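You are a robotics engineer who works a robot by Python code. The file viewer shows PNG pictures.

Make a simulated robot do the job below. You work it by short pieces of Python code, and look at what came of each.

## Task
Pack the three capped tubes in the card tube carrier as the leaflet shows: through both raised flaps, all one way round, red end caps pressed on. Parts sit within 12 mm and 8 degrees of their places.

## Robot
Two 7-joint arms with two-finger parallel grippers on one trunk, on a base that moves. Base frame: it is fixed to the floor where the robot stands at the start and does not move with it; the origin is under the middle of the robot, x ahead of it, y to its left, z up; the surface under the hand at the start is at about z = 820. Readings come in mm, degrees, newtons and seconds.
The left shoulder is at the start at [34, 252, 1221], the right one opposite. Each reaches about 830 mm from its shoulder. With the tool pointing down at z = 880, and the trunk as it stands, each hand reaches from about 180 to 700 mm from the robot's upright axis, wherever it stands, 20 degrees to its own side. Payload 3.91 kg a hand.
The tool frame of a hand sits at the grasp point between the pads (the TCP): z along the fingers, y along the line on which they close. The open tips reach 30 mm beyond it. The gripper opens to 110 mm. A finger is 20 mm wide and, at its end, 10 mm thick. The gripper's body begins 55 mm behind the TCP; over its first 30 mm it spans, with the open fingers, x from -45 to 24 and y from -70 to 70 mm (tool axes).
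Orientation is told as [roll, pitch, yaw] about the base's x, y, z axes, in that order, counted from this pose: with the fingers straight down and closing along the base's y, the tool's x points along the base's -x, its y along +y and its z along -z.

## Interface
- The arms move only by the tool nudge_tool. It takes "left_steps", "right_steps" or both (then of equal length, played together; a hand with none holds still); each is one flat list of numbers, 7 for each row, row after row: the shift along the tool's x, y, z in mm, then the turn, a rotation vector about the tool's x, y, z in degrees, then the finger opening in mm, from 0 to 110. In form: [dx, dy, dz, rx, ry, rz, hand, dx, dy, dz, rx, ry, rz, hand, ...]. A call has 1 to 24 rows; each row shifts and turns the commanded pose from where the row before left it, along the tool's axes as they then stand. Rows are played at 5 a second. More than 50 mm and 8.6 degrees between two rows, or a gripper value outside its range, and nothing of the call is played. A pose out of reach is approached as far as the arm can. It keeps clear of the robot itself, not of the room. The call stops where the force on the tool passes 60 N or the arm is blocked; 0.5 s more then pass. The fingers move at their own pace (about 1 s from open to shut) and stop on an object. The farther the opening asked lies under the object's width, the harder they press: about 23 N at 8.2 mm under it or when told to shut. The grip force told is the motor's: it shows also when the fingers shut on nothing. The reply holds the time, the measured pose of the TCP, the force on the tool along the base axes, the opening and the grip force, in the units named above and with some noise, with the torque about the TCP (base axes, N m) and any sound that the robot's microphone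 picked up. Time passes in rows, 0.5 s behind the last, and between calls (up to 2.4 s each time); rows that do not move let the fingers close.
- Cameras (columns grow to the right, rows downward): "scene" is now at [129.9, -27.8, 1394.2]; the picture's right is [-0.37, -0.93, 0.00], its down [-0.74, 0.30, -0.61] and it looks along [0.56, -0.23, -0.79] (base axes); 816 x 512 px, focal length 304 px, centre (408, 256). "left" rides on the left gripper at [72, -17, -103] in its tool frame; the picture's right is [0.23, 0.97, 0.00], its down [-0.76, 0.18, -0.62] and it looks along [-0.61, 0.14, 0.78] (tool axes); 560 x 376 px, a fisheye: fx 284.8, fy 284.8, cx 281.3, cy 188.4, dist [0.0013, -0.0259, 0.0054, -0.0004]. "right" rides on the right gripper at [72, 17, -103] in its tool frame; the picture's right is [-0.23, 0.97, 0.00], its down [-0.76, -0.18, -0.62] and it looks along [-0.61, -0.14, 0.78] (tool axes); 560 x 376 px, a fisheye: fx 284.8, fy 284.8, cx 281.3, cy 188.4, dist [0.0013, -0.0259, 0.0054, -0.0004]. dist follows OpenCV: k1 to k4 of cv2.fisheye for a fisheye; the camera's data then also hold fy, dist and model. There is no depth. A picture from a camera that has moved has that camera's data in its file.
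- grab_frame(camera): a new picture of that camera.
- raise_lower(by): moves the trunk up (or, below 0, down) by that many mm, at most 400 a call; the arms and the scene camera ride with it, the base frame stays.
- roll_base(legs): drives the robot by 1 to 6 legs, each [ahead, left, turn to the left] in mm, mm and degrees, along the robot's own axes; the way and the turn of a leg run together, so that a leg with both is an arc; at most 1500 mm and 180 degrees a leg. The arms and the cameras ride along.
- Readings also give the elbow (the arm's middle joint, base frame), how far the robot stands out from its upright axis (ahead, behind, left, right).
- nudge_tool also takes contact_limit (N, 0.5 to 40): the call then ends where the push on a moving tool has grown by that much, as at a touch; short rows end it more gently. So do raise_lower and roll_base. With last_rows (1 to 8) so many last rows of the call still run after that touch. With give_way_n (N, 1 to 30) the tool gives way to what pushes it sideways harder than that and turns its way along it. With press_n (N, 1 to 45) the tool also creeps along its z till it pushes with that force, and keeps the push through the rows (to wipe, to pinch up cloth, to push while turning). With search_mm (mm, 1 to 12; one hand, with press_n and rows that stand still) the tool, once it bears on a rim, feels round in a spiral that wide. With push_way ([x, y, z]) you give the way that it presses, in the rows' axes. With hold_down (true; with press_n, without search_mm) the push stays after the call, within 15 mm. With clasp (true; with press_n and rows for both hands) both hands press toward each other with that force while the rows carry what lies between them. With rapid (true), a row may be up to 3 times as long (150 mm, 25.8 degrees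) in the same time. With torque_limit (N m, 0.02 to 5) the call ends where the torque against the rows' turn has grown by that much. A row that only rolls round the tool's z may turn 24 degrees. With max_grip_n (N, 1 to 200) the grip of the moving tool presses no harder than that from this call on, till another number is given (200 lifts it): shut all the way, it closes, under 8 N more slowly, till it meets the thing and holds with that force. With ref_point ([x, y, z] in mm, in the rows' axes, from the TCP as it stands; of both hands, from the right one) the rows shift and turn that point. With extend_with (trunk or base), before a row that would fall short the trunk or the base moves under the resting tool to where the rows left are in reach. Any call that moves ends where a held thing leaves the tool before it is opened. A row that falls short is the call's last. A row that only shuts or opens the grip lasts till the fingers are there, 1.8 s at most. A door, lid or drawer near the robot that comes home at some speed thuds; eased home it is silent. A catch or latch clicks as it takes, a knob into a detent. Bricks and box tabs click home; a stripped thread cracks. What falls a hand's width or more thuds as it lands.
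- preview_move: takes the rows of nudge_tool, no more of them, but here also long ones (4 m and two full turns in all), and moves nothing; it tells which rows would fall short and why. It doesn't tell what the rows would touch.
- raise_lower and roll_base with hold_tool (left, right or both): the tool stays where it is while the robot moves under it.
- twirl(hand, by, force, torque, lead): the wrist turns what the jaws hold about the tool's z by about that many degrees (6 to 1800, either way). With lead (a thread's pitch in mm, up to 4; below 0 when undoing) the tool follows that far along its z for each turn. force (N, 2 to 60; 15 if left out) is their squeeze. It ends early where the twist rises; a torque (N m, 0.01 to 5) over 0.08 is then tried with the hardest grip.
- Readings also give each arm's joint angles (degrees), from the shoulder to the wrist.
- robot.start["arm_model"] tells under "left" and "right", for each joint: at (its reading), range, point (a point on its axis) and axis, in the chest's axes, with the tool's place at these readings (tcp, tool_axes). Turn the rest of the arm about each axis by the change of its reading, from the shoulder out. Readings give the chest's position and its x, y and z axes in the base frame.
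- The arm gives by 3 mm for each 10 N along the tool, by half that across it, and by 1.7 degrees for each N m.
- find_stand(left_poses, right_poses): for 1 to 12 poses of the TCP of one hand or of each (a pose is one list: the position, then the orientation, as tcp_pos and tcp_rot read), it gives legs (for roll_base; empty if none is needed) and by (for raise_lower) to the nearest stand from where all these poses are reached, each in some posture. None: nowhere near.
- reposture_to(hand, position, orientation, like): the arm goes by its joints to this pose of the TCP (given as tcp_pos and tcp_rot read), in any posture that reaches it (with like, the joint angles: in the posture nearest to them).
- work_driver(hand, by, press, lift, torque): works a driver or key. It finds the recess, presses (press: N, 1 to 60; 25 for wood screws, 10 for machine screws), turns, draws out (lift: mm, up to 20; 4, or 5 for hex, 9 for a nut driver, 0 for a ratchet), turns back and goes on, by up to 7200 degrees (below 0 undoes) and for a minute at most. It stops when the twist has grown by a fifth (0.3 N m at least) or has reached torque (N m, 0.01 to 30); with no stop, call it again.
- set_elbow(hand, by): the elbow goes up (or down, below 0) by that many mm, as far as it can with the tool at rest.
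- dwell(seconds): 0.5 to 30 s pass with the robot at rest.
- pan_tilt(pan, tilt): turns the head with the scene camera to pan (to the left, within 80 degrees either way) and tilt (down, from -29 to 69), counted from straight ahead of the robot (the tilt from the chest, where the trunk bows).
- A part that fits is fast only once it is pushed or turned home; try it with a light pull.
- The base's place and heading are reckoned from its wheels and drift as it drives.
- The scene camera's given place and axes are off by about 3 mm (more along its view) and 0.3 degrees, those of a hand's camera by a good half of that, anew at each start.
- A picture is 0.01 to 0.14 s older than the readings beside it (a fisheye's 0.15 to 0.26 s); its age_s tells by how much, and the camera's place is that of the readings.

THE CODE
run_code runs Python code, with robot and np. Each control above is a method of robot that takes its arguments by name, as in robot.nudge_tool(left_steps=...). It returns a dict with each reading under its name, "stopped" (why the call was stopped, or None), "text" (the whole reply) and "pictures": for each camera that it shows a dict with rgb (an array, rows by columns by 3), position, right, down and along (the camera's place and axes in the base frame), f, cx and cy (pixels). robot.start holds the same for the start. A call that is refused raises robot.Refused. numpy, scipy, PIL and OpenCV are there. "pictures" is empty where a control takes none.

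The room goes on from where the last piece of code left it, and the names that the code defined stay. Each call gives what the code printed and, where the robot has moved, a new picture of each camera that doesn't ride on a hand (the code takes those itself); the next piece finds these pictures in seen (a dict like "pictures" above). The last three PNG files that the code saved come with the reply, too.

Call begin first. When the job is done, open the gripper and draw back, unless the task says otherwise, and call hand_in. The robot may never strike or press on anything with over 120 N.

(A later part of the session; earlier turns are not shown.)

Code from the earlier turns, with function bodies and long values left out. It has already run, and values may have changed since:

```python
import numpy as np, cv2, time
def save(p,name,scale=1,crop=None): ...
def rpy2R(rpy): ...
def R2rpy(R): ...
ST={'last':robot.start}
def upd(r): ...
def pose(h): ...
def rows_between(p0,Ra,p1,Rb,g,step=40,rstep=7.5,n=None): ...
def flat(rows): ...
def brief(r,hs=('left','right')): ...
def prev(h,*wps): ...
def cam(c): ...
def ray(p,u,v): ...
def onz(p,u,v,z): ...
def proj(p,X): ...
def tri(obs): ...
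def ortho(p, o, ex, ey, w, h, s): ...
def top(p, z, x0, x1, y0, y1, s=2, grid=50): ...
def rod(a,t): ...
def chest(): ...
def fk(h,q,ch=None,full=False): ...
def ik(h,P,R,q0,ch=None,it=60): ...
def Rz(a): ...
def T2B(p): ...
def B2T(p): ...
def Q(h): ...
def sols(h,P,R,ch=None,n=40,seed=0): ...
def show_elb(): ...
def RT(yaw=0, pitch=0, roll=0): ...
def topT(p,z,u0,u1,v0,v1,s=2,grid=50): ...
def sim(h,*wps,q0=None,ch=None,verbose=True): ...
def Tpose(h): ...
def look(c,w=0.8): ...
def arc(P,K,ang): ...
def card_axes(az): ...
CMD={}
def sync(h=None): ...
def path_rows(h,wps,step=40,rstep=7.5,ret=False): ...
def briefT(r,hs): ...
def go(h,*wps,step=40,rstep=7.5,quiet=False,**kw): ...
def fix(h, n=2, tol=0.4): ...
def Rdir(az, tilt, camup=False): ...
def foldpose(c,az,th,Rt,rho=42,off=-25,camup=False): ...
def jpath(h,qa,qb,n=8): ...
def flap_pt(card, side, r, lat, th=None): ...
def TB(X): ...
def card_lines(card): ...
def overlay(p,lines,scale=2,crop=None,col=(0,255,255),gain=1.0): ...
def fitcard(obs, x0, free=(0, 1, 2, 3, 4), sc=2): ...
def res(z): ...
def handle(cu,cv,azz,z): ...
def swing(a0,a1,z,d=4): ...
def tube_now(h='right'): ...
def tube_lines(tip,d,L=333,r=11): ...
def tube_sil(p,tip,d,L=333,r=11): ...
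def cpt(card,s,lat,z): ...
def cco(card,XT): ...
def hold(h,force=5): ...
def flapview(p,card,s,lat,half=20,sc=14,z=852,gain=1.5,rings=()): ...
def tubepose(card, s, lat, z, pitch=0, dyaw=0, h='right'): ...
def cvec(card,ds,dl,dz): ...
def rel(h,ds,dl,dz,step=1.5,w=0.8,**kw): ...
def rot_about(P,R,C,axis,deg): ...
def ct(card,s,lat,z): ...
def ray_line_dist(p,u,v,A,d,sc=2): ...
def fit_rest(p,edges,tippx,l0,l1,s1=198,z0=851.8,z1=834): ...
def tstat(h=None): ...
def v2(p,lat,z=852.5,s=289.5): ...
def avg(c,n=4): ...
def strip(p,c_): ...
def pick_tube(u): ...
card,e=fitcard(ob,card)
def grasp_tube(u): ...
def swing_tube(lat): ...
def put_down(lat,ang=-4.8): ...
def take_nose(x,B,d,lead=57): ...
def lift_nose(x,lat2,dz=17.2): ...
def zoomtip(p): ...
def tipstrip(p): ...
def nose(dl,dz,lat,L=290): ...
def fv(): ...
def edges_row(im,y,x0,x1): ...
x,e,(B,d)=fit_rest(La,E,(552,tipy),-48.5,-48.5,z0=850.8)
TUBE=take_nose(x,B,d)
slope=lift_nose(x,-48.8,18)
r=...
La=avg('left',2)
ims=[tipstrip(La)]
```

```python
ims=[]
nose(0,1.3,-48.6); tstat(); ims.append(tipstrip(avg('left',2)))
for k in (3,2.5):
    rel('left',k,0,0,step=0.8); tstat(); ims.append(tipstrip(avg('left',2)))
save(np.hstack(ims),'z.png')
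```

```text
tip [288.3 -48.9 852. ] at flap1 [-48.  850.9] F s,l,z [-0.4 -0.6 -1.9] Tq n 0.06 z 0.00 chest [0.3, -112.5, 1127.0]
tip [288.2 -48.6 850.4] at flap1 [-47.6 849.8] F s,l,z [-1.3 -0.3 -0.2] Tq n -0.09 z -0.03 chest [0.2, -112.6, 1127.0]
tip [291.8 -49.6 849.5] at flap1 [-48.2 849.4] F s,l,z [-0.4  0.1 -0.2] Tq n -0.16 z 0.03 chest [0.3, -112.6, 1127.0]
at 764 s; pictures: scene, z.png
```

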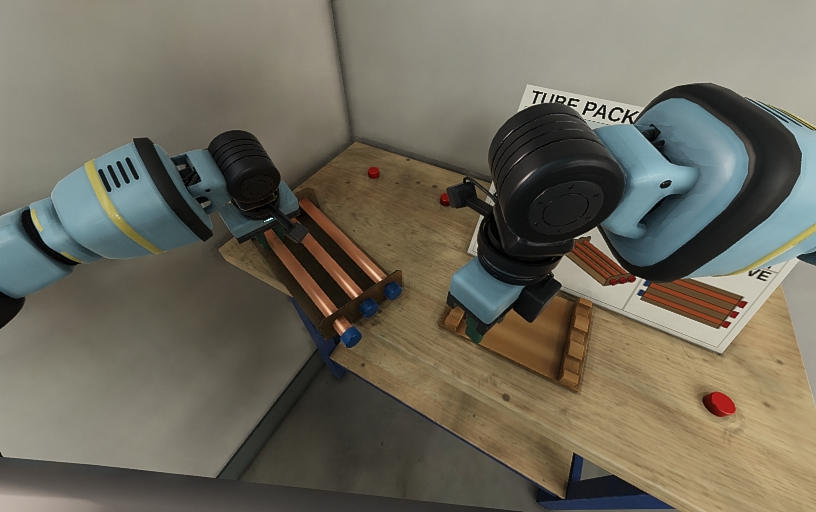

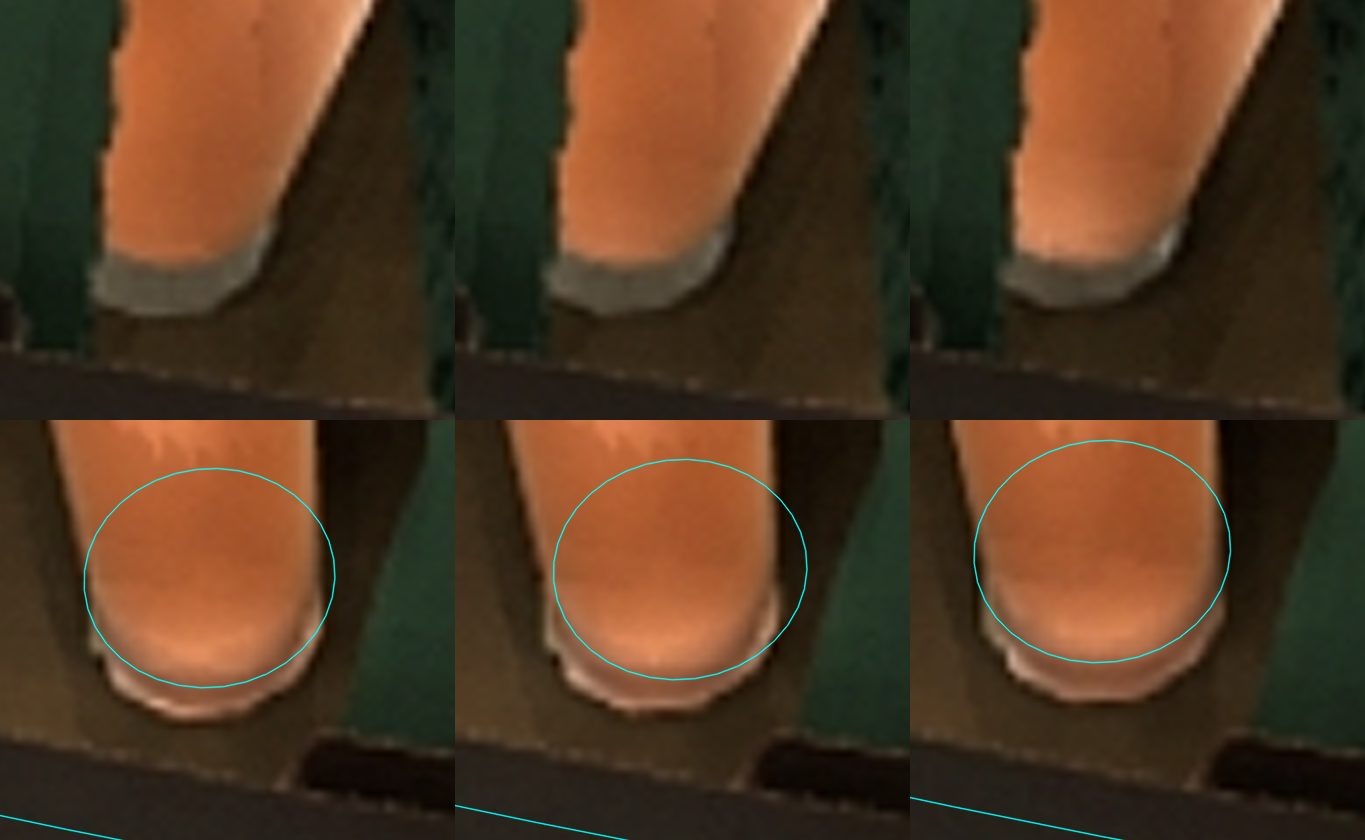

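```python
ims=[]
rel('left',-2.5,0,0,step=0.8); nose(0,1.9,-48.6); tstat(); ims.append(tipstrip(avg('left',2)))
for k in (2.5,2.5):
    rel('left',k,0,0,step=0.8); tstat(); ims.append(tipstrip(avg('left',2)))
save(np.hstack(ims),'z.png')
```

```text
tip [287.6 -49.1 851.8] at flap1 [-48.7 849.2] F s,l,z [ 1.2 -0.1  0.5] Tq n -0.23 z -0.04 chest [0.3, -112.5, 1127.0]
tip [291.5 -48.  853.3] at flap1 [-46.9 850.2] F s,l,z [-0.9  0.2 -0.9] Tq n -0.06 z 0.00 chest [0.3, -112.6, 1127.0]
tip [295.2 -48.7 851.6] at flap1 [-47.5 849.5] F s,l,z [ 0.1 -0.8 -0.7] Tq n -0.15 z -0.08 chest [0.2, -112.5, 1127.0]
at 772 s; pictures: scene, z.png
```

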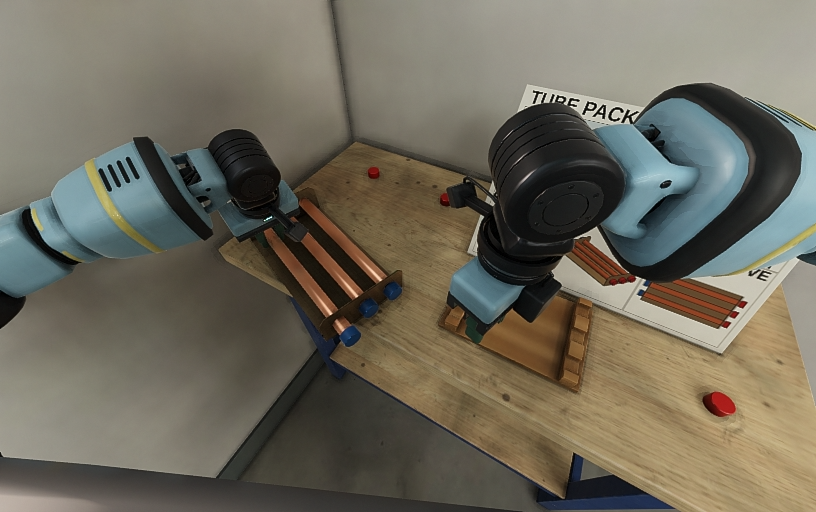

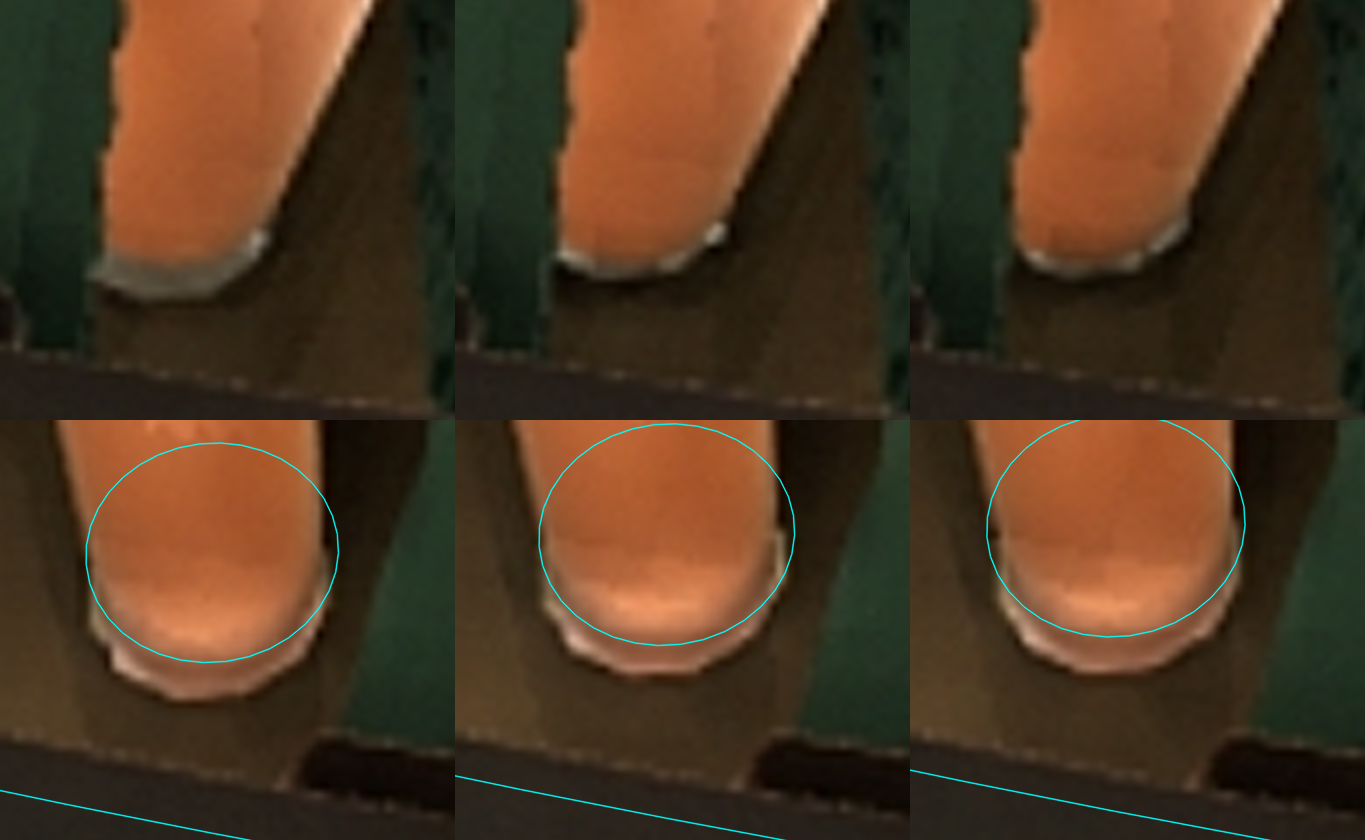

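```python
ims=[]
for k in (2.5,3,3):
    rel('left',k,0,0,step=0.8); tstat(); ims.append(tipstrip(avg('left',2)))
save(np.hstack(ims),'z.png')
```

```text
tip [296.4 -48.2 852.3] at flap1 [-47.9 849.1] F s,l,z [-0.6 -0.4  0.2] Tq n -0.19 z -0.08 chest [0.2, -112.6, 1127.0]
tip [300.9 -48.8 852.2] at flap1 [-47.6 849.5] F s,l,z [-1.5 -0.7 -0.9] Tq n -0.12 z -0.05 chest [0.2, -112.6, 1127.0]
tip [302.5 -49.2 852. ] at flap1 [-48.2 849.3] F s,l,z [-1.8  0.3 -2.5] Tq n -0.13 z -0.05 chest [0.4, -112.5, 1127.0]
at 777 s; pictures: scene, z.png
```

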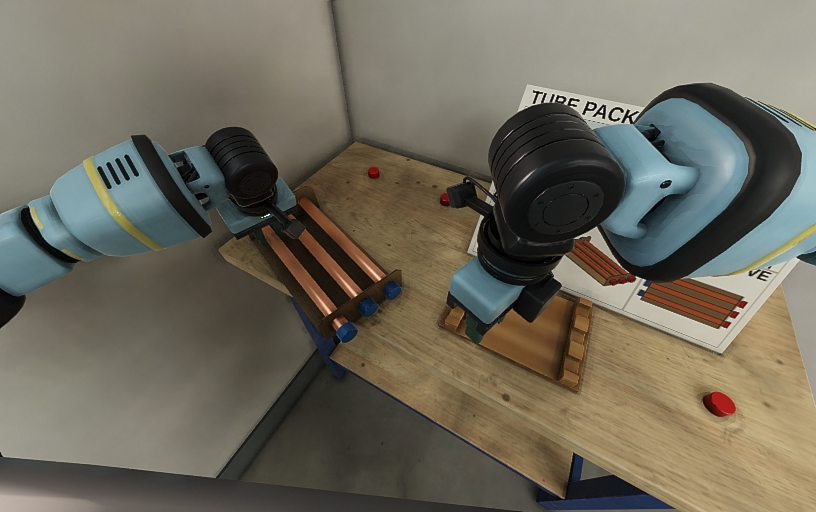

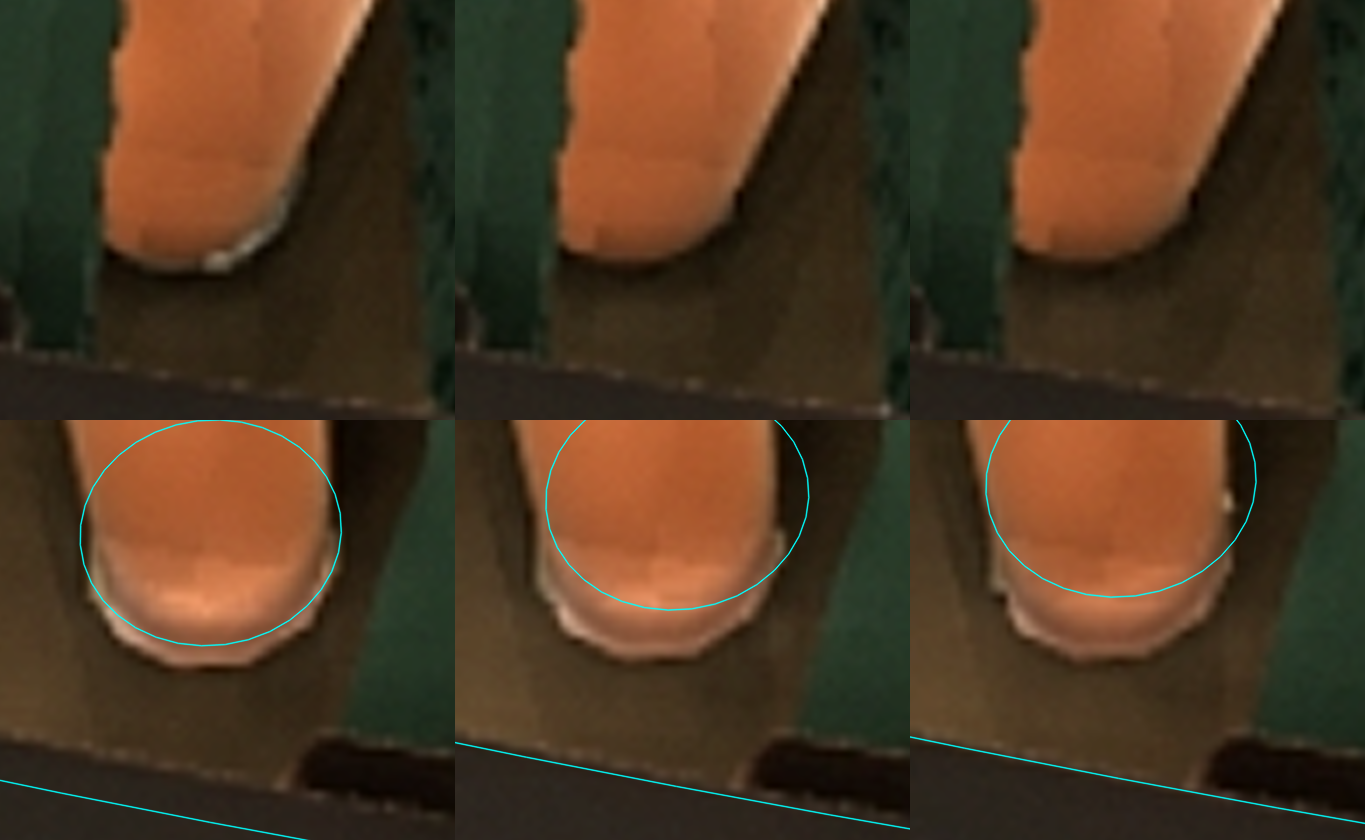

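```python
ims=[]
rel('left',-3,0,0,step=0.8); tstat(); ims.append(tipstrip(avg('left',2)))
nose(0,-0.9,-48.6); tstat(); ims.append(tipstrip(avg('left',2)))
nose(-0.8,0,-48.6); tstat(); ims.append(tipstrip(avg('left',2)))
save(np.hstack(ims),'z.png')
```

```text
tip [300.4 -49.2 852.8] at flap1 [-49.4 849.6] F s,l,z [ 1.3 -0.2  0.2] Tq n -0.11 z -0.05 chest [0.3, -112.5, 1127.0]
tip [299.7 -50.1 851. ] at flap1 [-50.3 847.8] F s,l,z [-1.  -0.3 -1. ] Tq n -0.04 z 0.01 chest [0.3, -112.5, 1127.0]
tip [301.3 -49.5 851.4] at flap1 [-48.5 849.7] F s,l,z [ 0.7 -0.7 -0.9] Tq n -0.04 z -0.02 chest [0.3, -112.5, 1127.0]
at 782 s; pictures: scene, z.png
```

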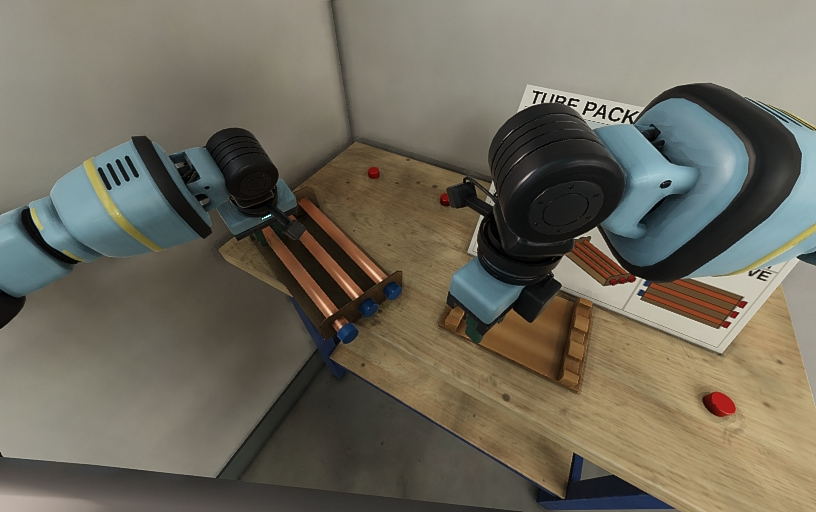

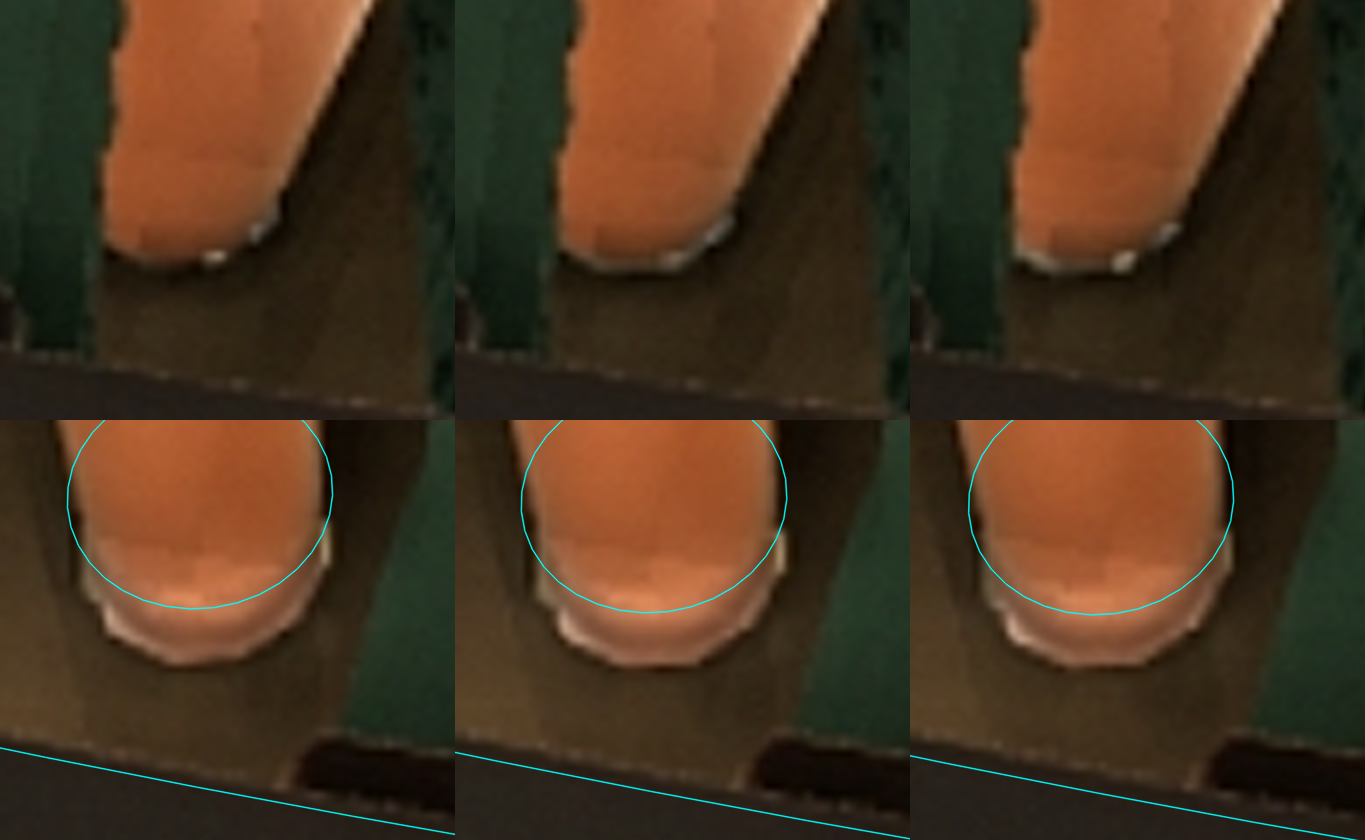

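```python
ims=[]
nose(0.2,-0.6,-48.6); tstat(); ims.append(tipstrip(avg('left',2)))
for k in (2.5,2.5):
    rel('left',k,0,0,step=0.8); tstat(); ims.append(tipstrip(avg('left',2)))
save(np.hstack(ims),'z.png'); save(overlay(cam('left'),card_lines(card),gain=1.3),'l.png')
```

```text
tip [301.3 -49.3 851. ] at flap1 [-48.3 849.9] F s,l,z [-0.7 -0.4 -0.5] Tq n -0.08 z -0.01 chest [0.3, -112.5, 1127.0]
tip [302.8 -49.3 850.5] at flap1 [-48.3 849.4] F s,l,z [-0.   0.7 -0.8] Tq n -0.06 z 0.00 chest [0.2, -112.6, 1127.0]
tip [304.6 -50.2 851.8] at flap1 [-49.9 849.1] F s,l,z [-0.4  0.8 -0.7] Tq n 0.03 z -0.02 chest [0.3, -112.5, 1127.0]
at 787 s; pictures: scene, z.png, l.png
```

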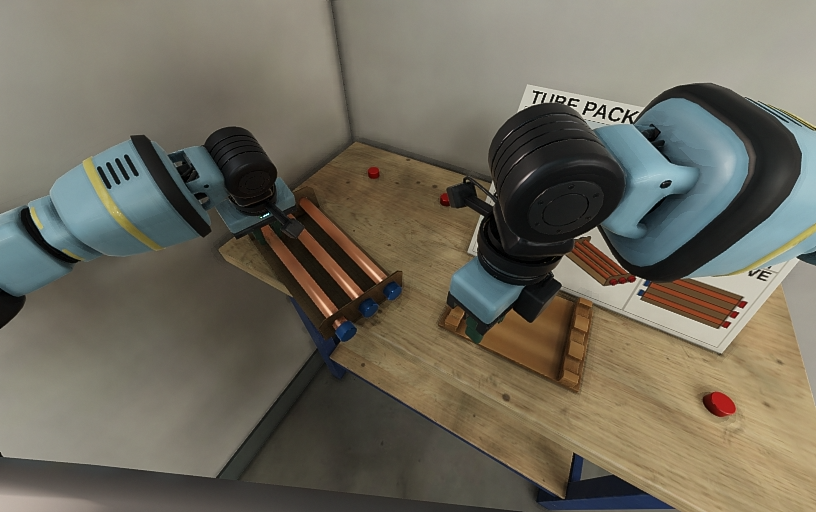

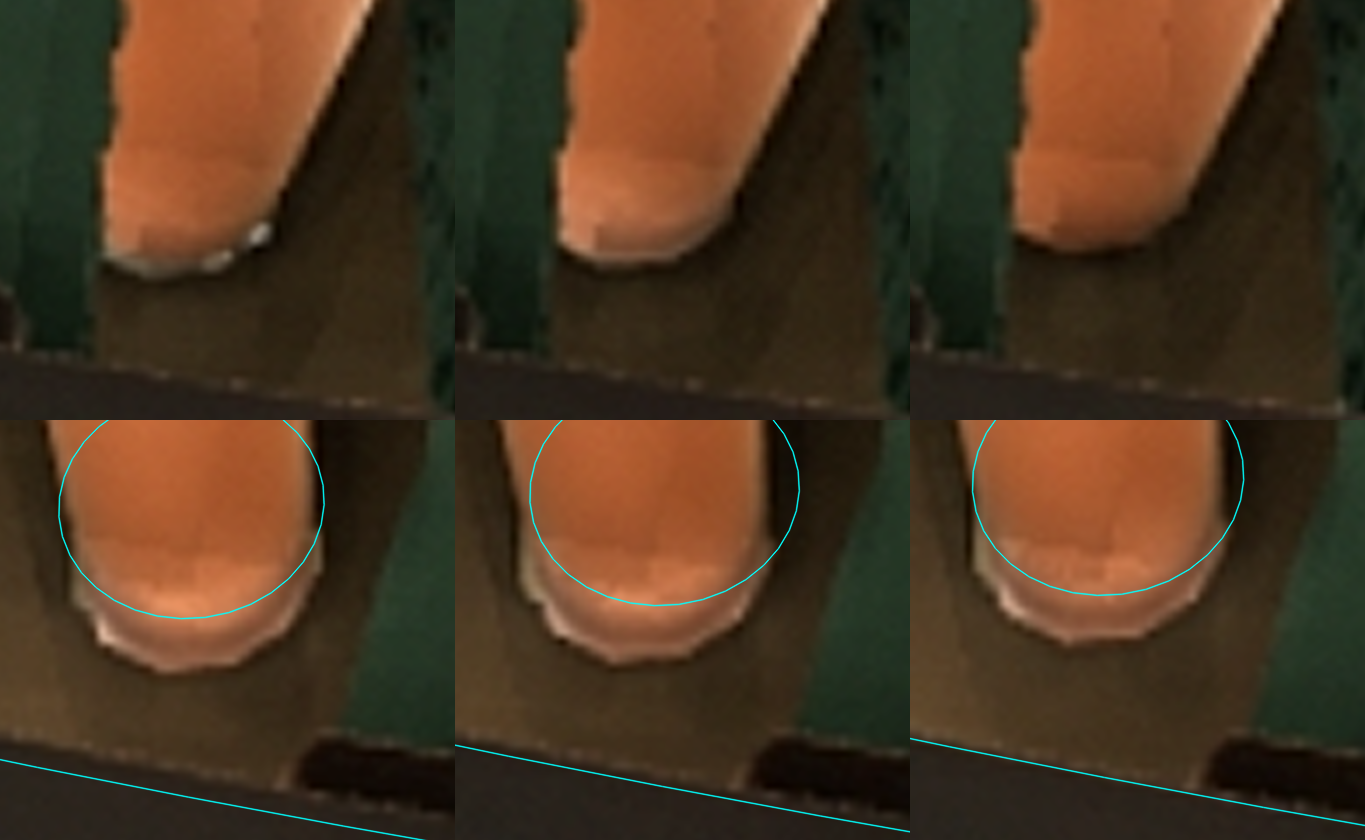

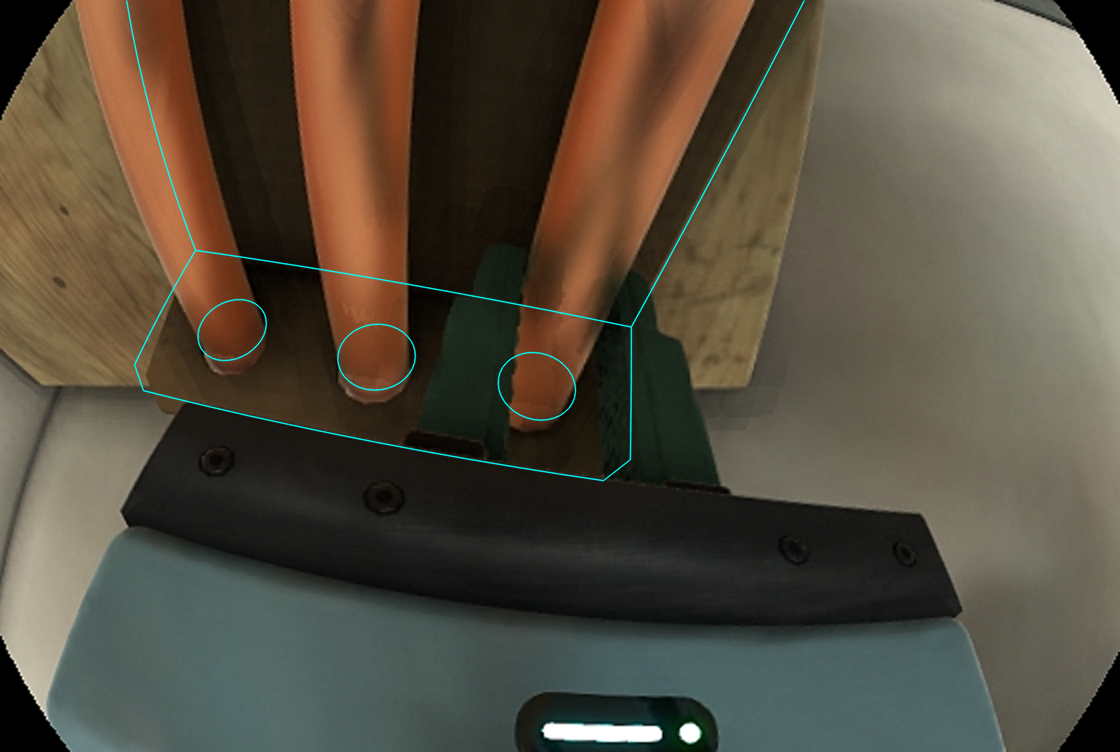

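```python
ims=[]
for k in (3,3,2.5):
    rel('left',k,0,0,step=0.8); tstat(); ims.append(tipstrip(avg('left',2)))
save(np.hstack(ims),'z.png'); save(overlay(cam('left'),card_lines(card),gain=1.3),'l.png')
save(overlay(avg('scene',2),card_lines(card),scale=6,crop=(230,170,420,360),gain=1.3),'s.png')
```

```text
tip [307.9 -50.7 850.9] at flap1 [-49.2 848.7] F s,l,z [ 0.3  1.2 -0.5] Tq n -0.04 z 0.00 chest [0.3, -112.6, 1127.0]
tip [309.8 -50.7 851.1] at flap1 [-49.1 848.9] F s,l,z [-0.9  0.3 -0.7] Tq n -0.05 z 0.00 chest [0.3, -112.6, 1127.0]
tip [314.6 -49.9 850.7] at flap1 [-48.3 848.4] F s,l,z [ 0.4  0.3 -0.5] Tq n 0.00 z 0.02 chest [0.3, -112.5, 1127.0]
at 792 s; pictures: scene, z.png, l.png, s.png
```

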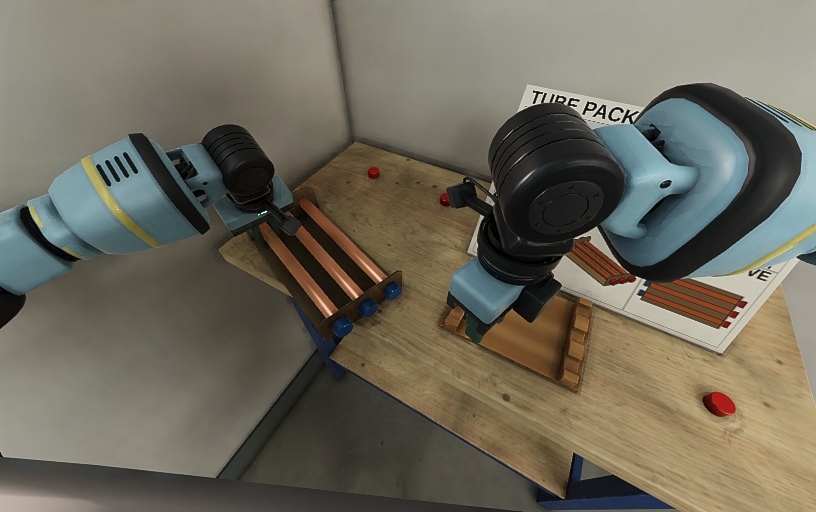

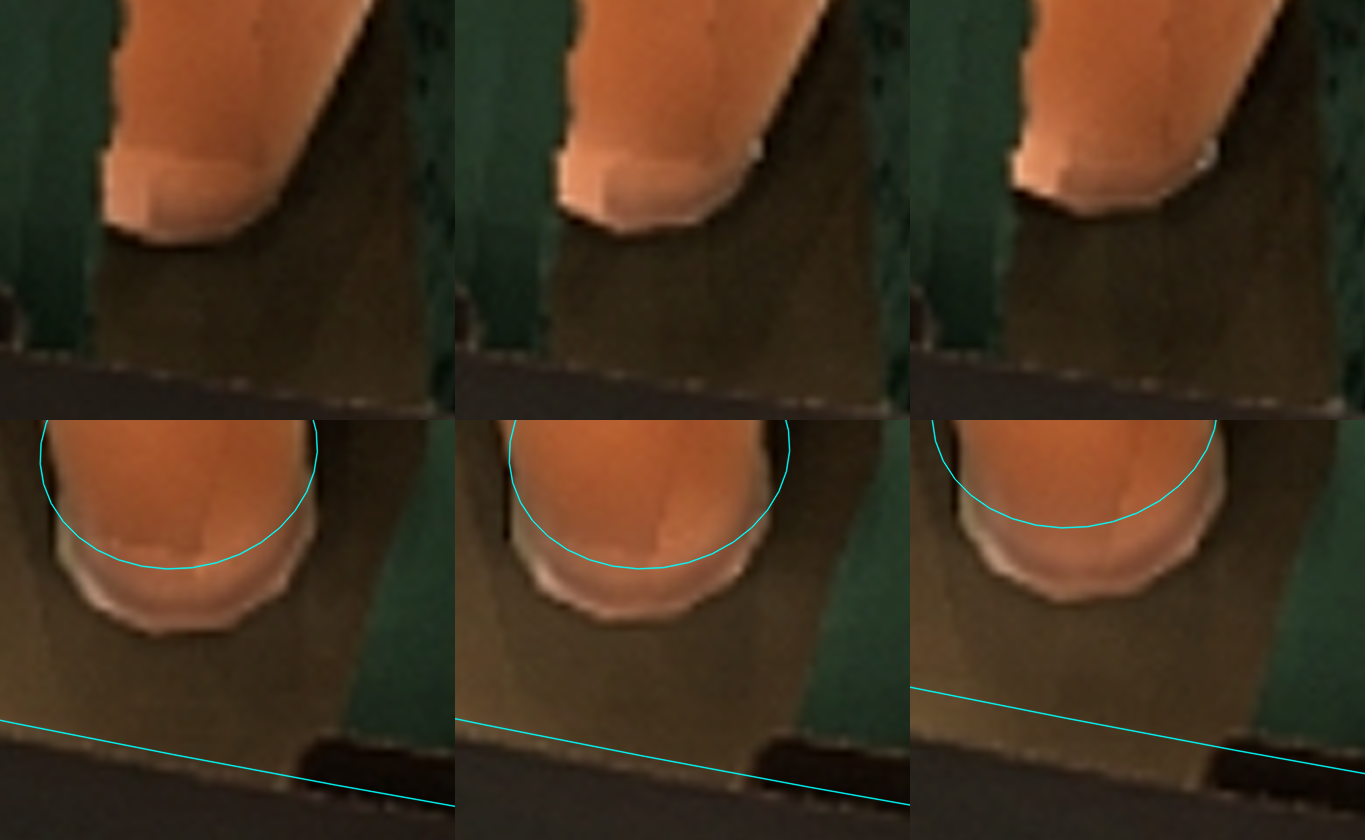

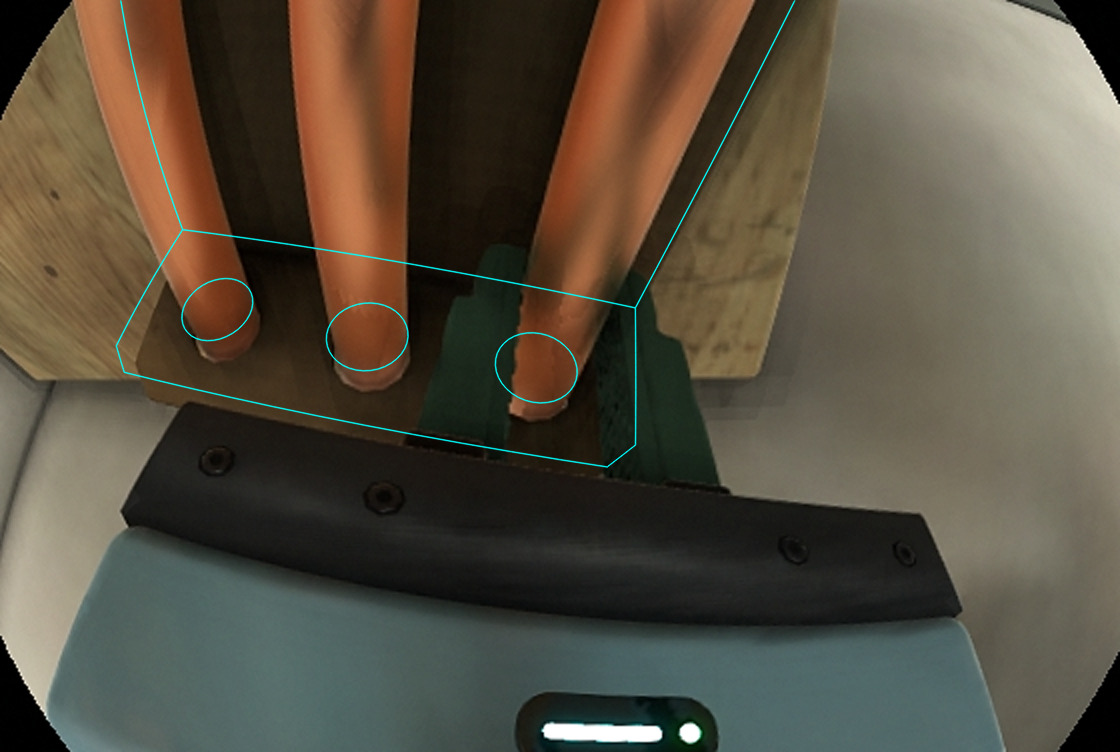

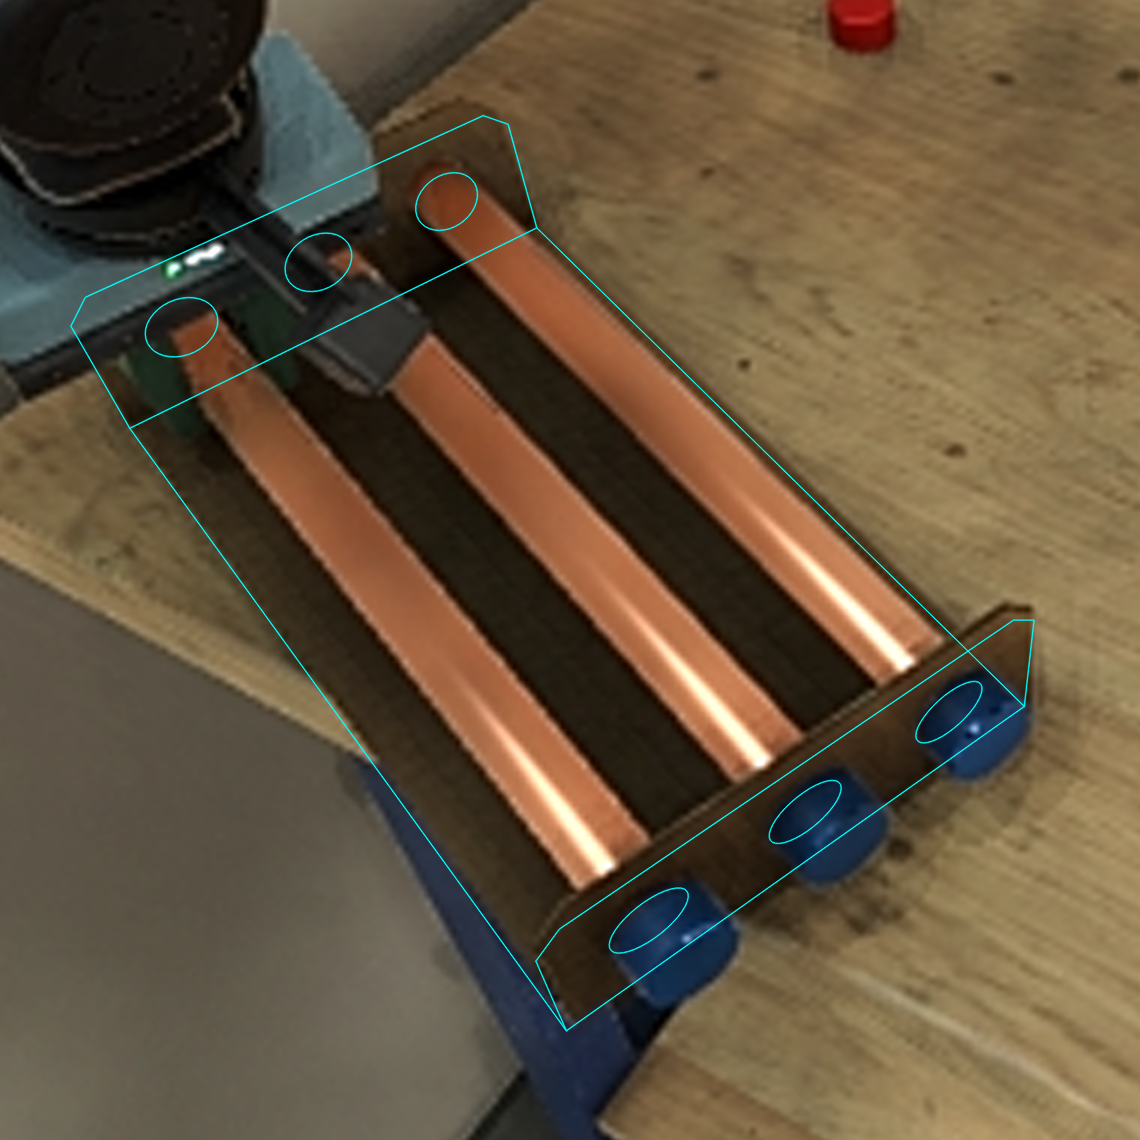

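```python
go('left',(None,None,31),quiet=True); upd(robot.dwell(seconds=1))
p,R=CMD['left']; go('left',(p-R[:,2]*75,R),step=5); upd(robot.dwell(seconds=1))
L1=avg('left',2); S1=avg('scene',3)
save(overlay(L1,card_lines(card),gain=1.3),'l.png')
save(overlay(S1,card_lines(card),scale=6,crop=(230,170,420,360),gain=1.3),'s.png')
```

```text
t=797.3 stopped=None
 left T pos [406.4 389.3 938.5] rot [  0.2 -20.4  70.1] F(T) [-0.3  0.1 -0.7] Tq [0.02, 0.0, 0.01] w 31.1 gf 0.1 elbow [  97.   434.7 1073.4]
at 798 s; pictures: scene, l.png, s.png
```

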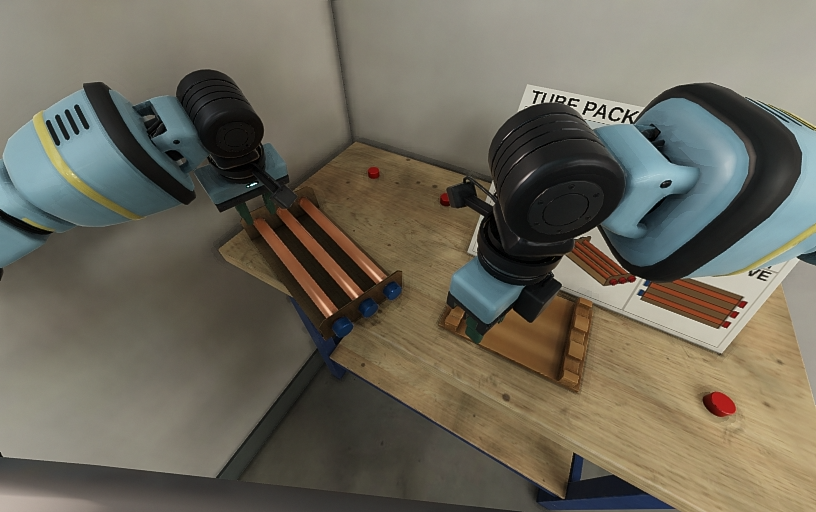

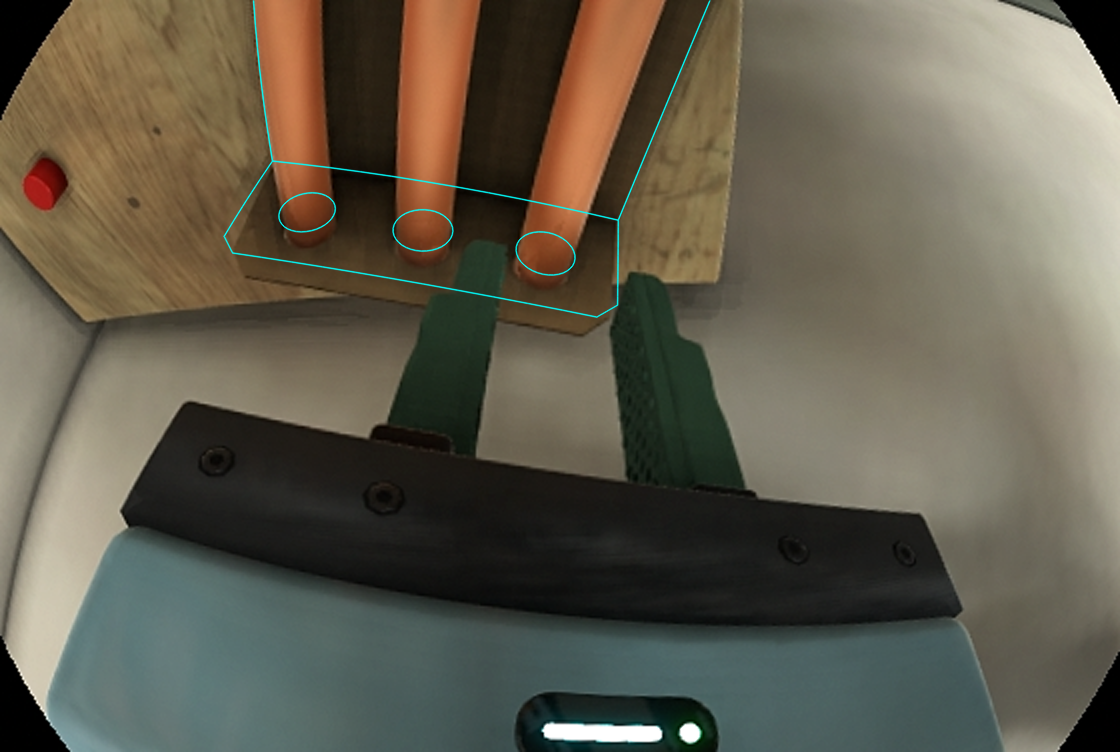

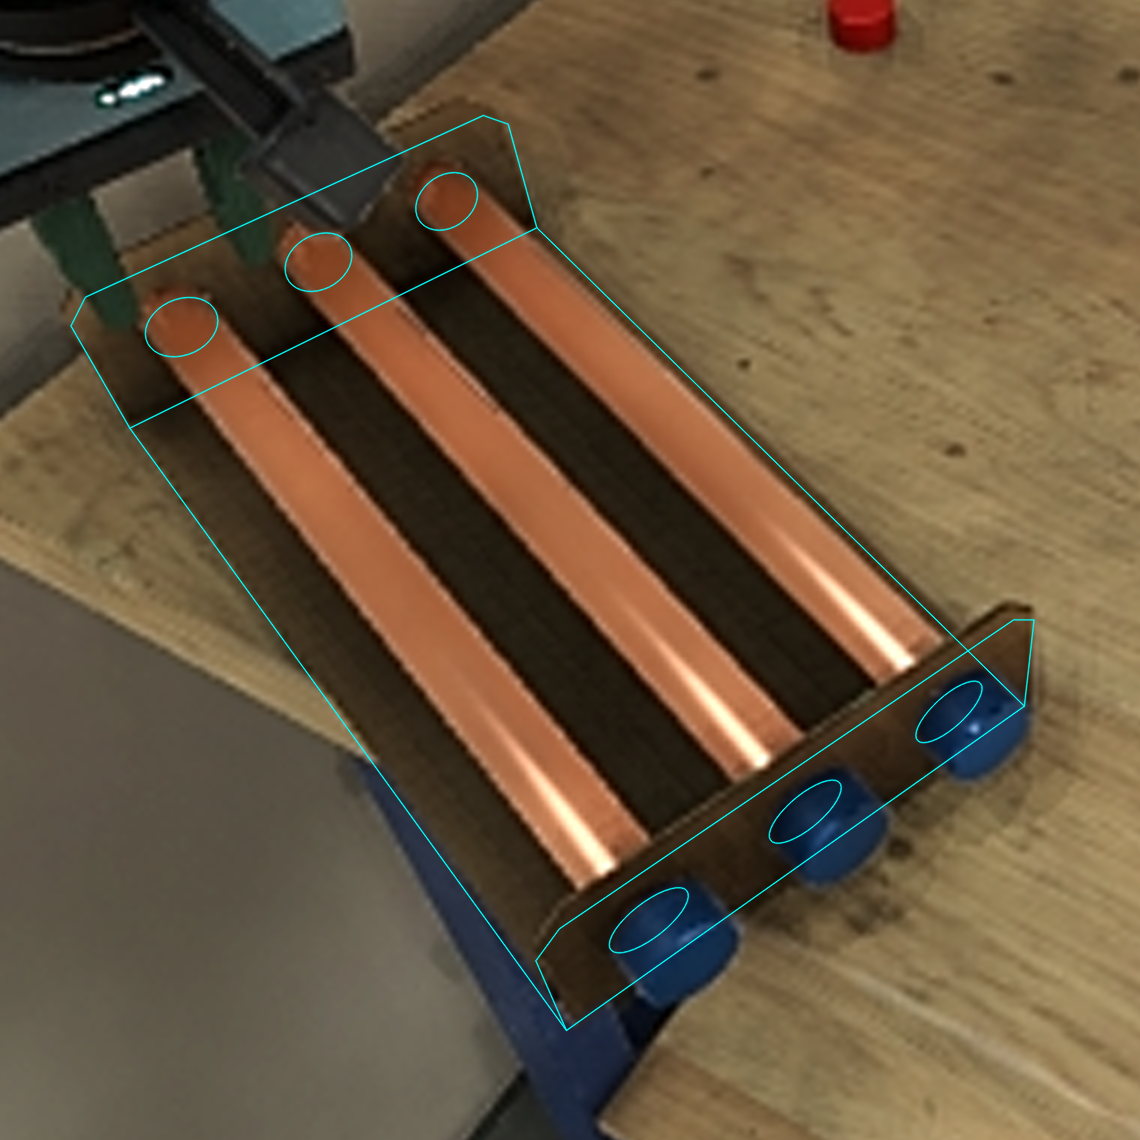

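```python
def s6(u,v,x0=230,y0=170,sc=6): return ((x0+(u+.5)/sc)*2-.5,(y0+(v+.5)/sc)*2-.5)
obs=[(L1,1,58,72,246,277),(L1,1,58,-72,583,335),
     (S1,-1,58,72,*s6(1005,605)),(S1,-1,50,80,*s6(1031,608)),(S1,-1,58,-72,*s6(560,905)),(S1,-1,50,-80,*s6(538,937)),(S1,1,58,72,*s6(462,97)),(S1,1,50,80,*s6(492,108))]
print(fitcard(obs,card,free=(3,4)))
print(fitcard(obs[:2],card,free=(4,)))
print(robot.start['arm_model'])
print(ST['last']['text'])
```

```text
(array([422.9, 292.8,  69.8,  88.1,  74.3]), array([-1.2, -0. ,  0.9,  1.5, -0.5,  0.5, -1.1,  0.3, -1.9,  1.5, -1.9,  1.8, -0.3, -0. , -0.7,  0. ]))
(array([422.9, 292.8,  69.8,  83.3,  74. ]), array([-1.1,  0.1,  0.9,  1.6]))
{'left': {'at': [117.37, 14.83, -90.69, 96.17, 101.01, -91.01, 81.37], 'range': [[-66.0, 170.0], [-23.0, 147.0], [-147.0, 147.0], [2.0, 144.0], [-164.0, 164.0], [-115.0, 115.0], [-172.0, 172.0]], 'point': [[20.0, 182.0, 0.0], [20.0, 252.0, 0.0], [105.7, 277.5, 44.4], [312.7, 308.2, 151.1], [352.7, 215.5, 170.5], [381.8, 9.0, 182.7], [397.1, 9.0, 129.9]], 'axis': [[0.0, -1.0, 0.0], [-0.4597, 0.0, 0.8881], [-0.8585, -0.2559, -0.4444], [0.4569, 0.0116, -0.8894], [-0.1392, 0.9885, -0.0586], [-0.9496, -0.15, -0.2751], [-0.2783, -0.0001, 0.9605]], 'slides': [False, False, False, False, False, False, False], 'tcp': [434.7, 9.0, 0.2], 'tool_axes': [[-0.9605, 0.0, -0.2783], [0.0, 1.0, 0.0001], [0.2783, 0.0001, -0.9605]]}, 'right': {'at': [-10.99, 132.33, 34.44, 130.15, 119.58, -67.06, 56.52], 'range': [[-66.0, 170.0], [-23.0, 147.0], [-147.0, 147.0], [2.0, 144.0], [-164.0, 164.0], [-115.0, 115.0], [-172.0, 172.0]], 'point': [[20.0, -182.0, 0.0], [20.0, -252.0, 0.0], [32.8, -325.8, 66.0], [89.4, -486.6, 227.6], [168.2, -420.7, 224.8], [292.9, -260.3, 176.2], [308.3, -260.4, 123.4]], 'axis': [[0.0, -1.0, 0.0], [-0.9817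, 0.0, 0.1906], [0.1283, -0.7393, 0.661], [-0.439, 0.5554, 0.7063], [0.597, 0.7678, -0.2327], [0.8007, -0.552, 0.2328], [0.279, -0.0003, -0.9603]], 'slides': [False, False, False, False, False, False, False], 'tcp': [345.9, -260.4, -6.3], 'tool_axes': [[-0.9603, 0.0004, -0.279], [0.0004, 1.0, -0.0002], [0.279, -0.0003, -0.9603]]}}
t: 798.3
left_tcp_pos: [529.6, 190.1, 938.6]
left_tcp_rot: [0.2, -20.4, 46.1]
left_wrist_force: [0.8, -0.6, 0.5]
left_mean force: [-0.12, 0.26, 0.0]
left_ft_torque: [0.02, 0.03, 0.01]
left_grip_width: 31.1
left_grip_force: 0.0
left_joint angles: [106.2, 45.9, -73.1, 98.3, 62.0, -101.0, 93.0]
left_elbow: [265.4, 357.7, 1073.4]
right_tcp_pos: [334.5, -181.2, 968.1]
right_tcp_rot: [-0.1, 0.1, -134.0]
right_wrist_force: [0.0, 0.6, 0.1]
right_mean force: [-0.25, -0.2, -0.05]
right_ft_torque: [0.03, 0.01, 0.0]
right_grip_width: 30.0
right_grip_force: 0.1
right_joint angles: [118.3, 26.5, -81.9, 121.1, 94.0, -96.8, -131.1]
right_elbow: [329.7, -487.1, 1119.3]
trunk travel left (down, up): [-381.0, 133.0]
robot x, y, heading: [-48.3, -112.4, -0.2]
stands out: [621.0, 298.0, 546.0, 437.0]
chest position: [0.3, -112.6, 1126.8]
chest axes: [[0.8791, 0.0005, -0.4767], [-0.0005, 1.0, 0.0], [0.4767, 0.0003, 0.8791]]
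head pan, tilt: [5.0, 50.0]
stops so far: 1
at 798 s; pictures: none, as the robot has not moved
```

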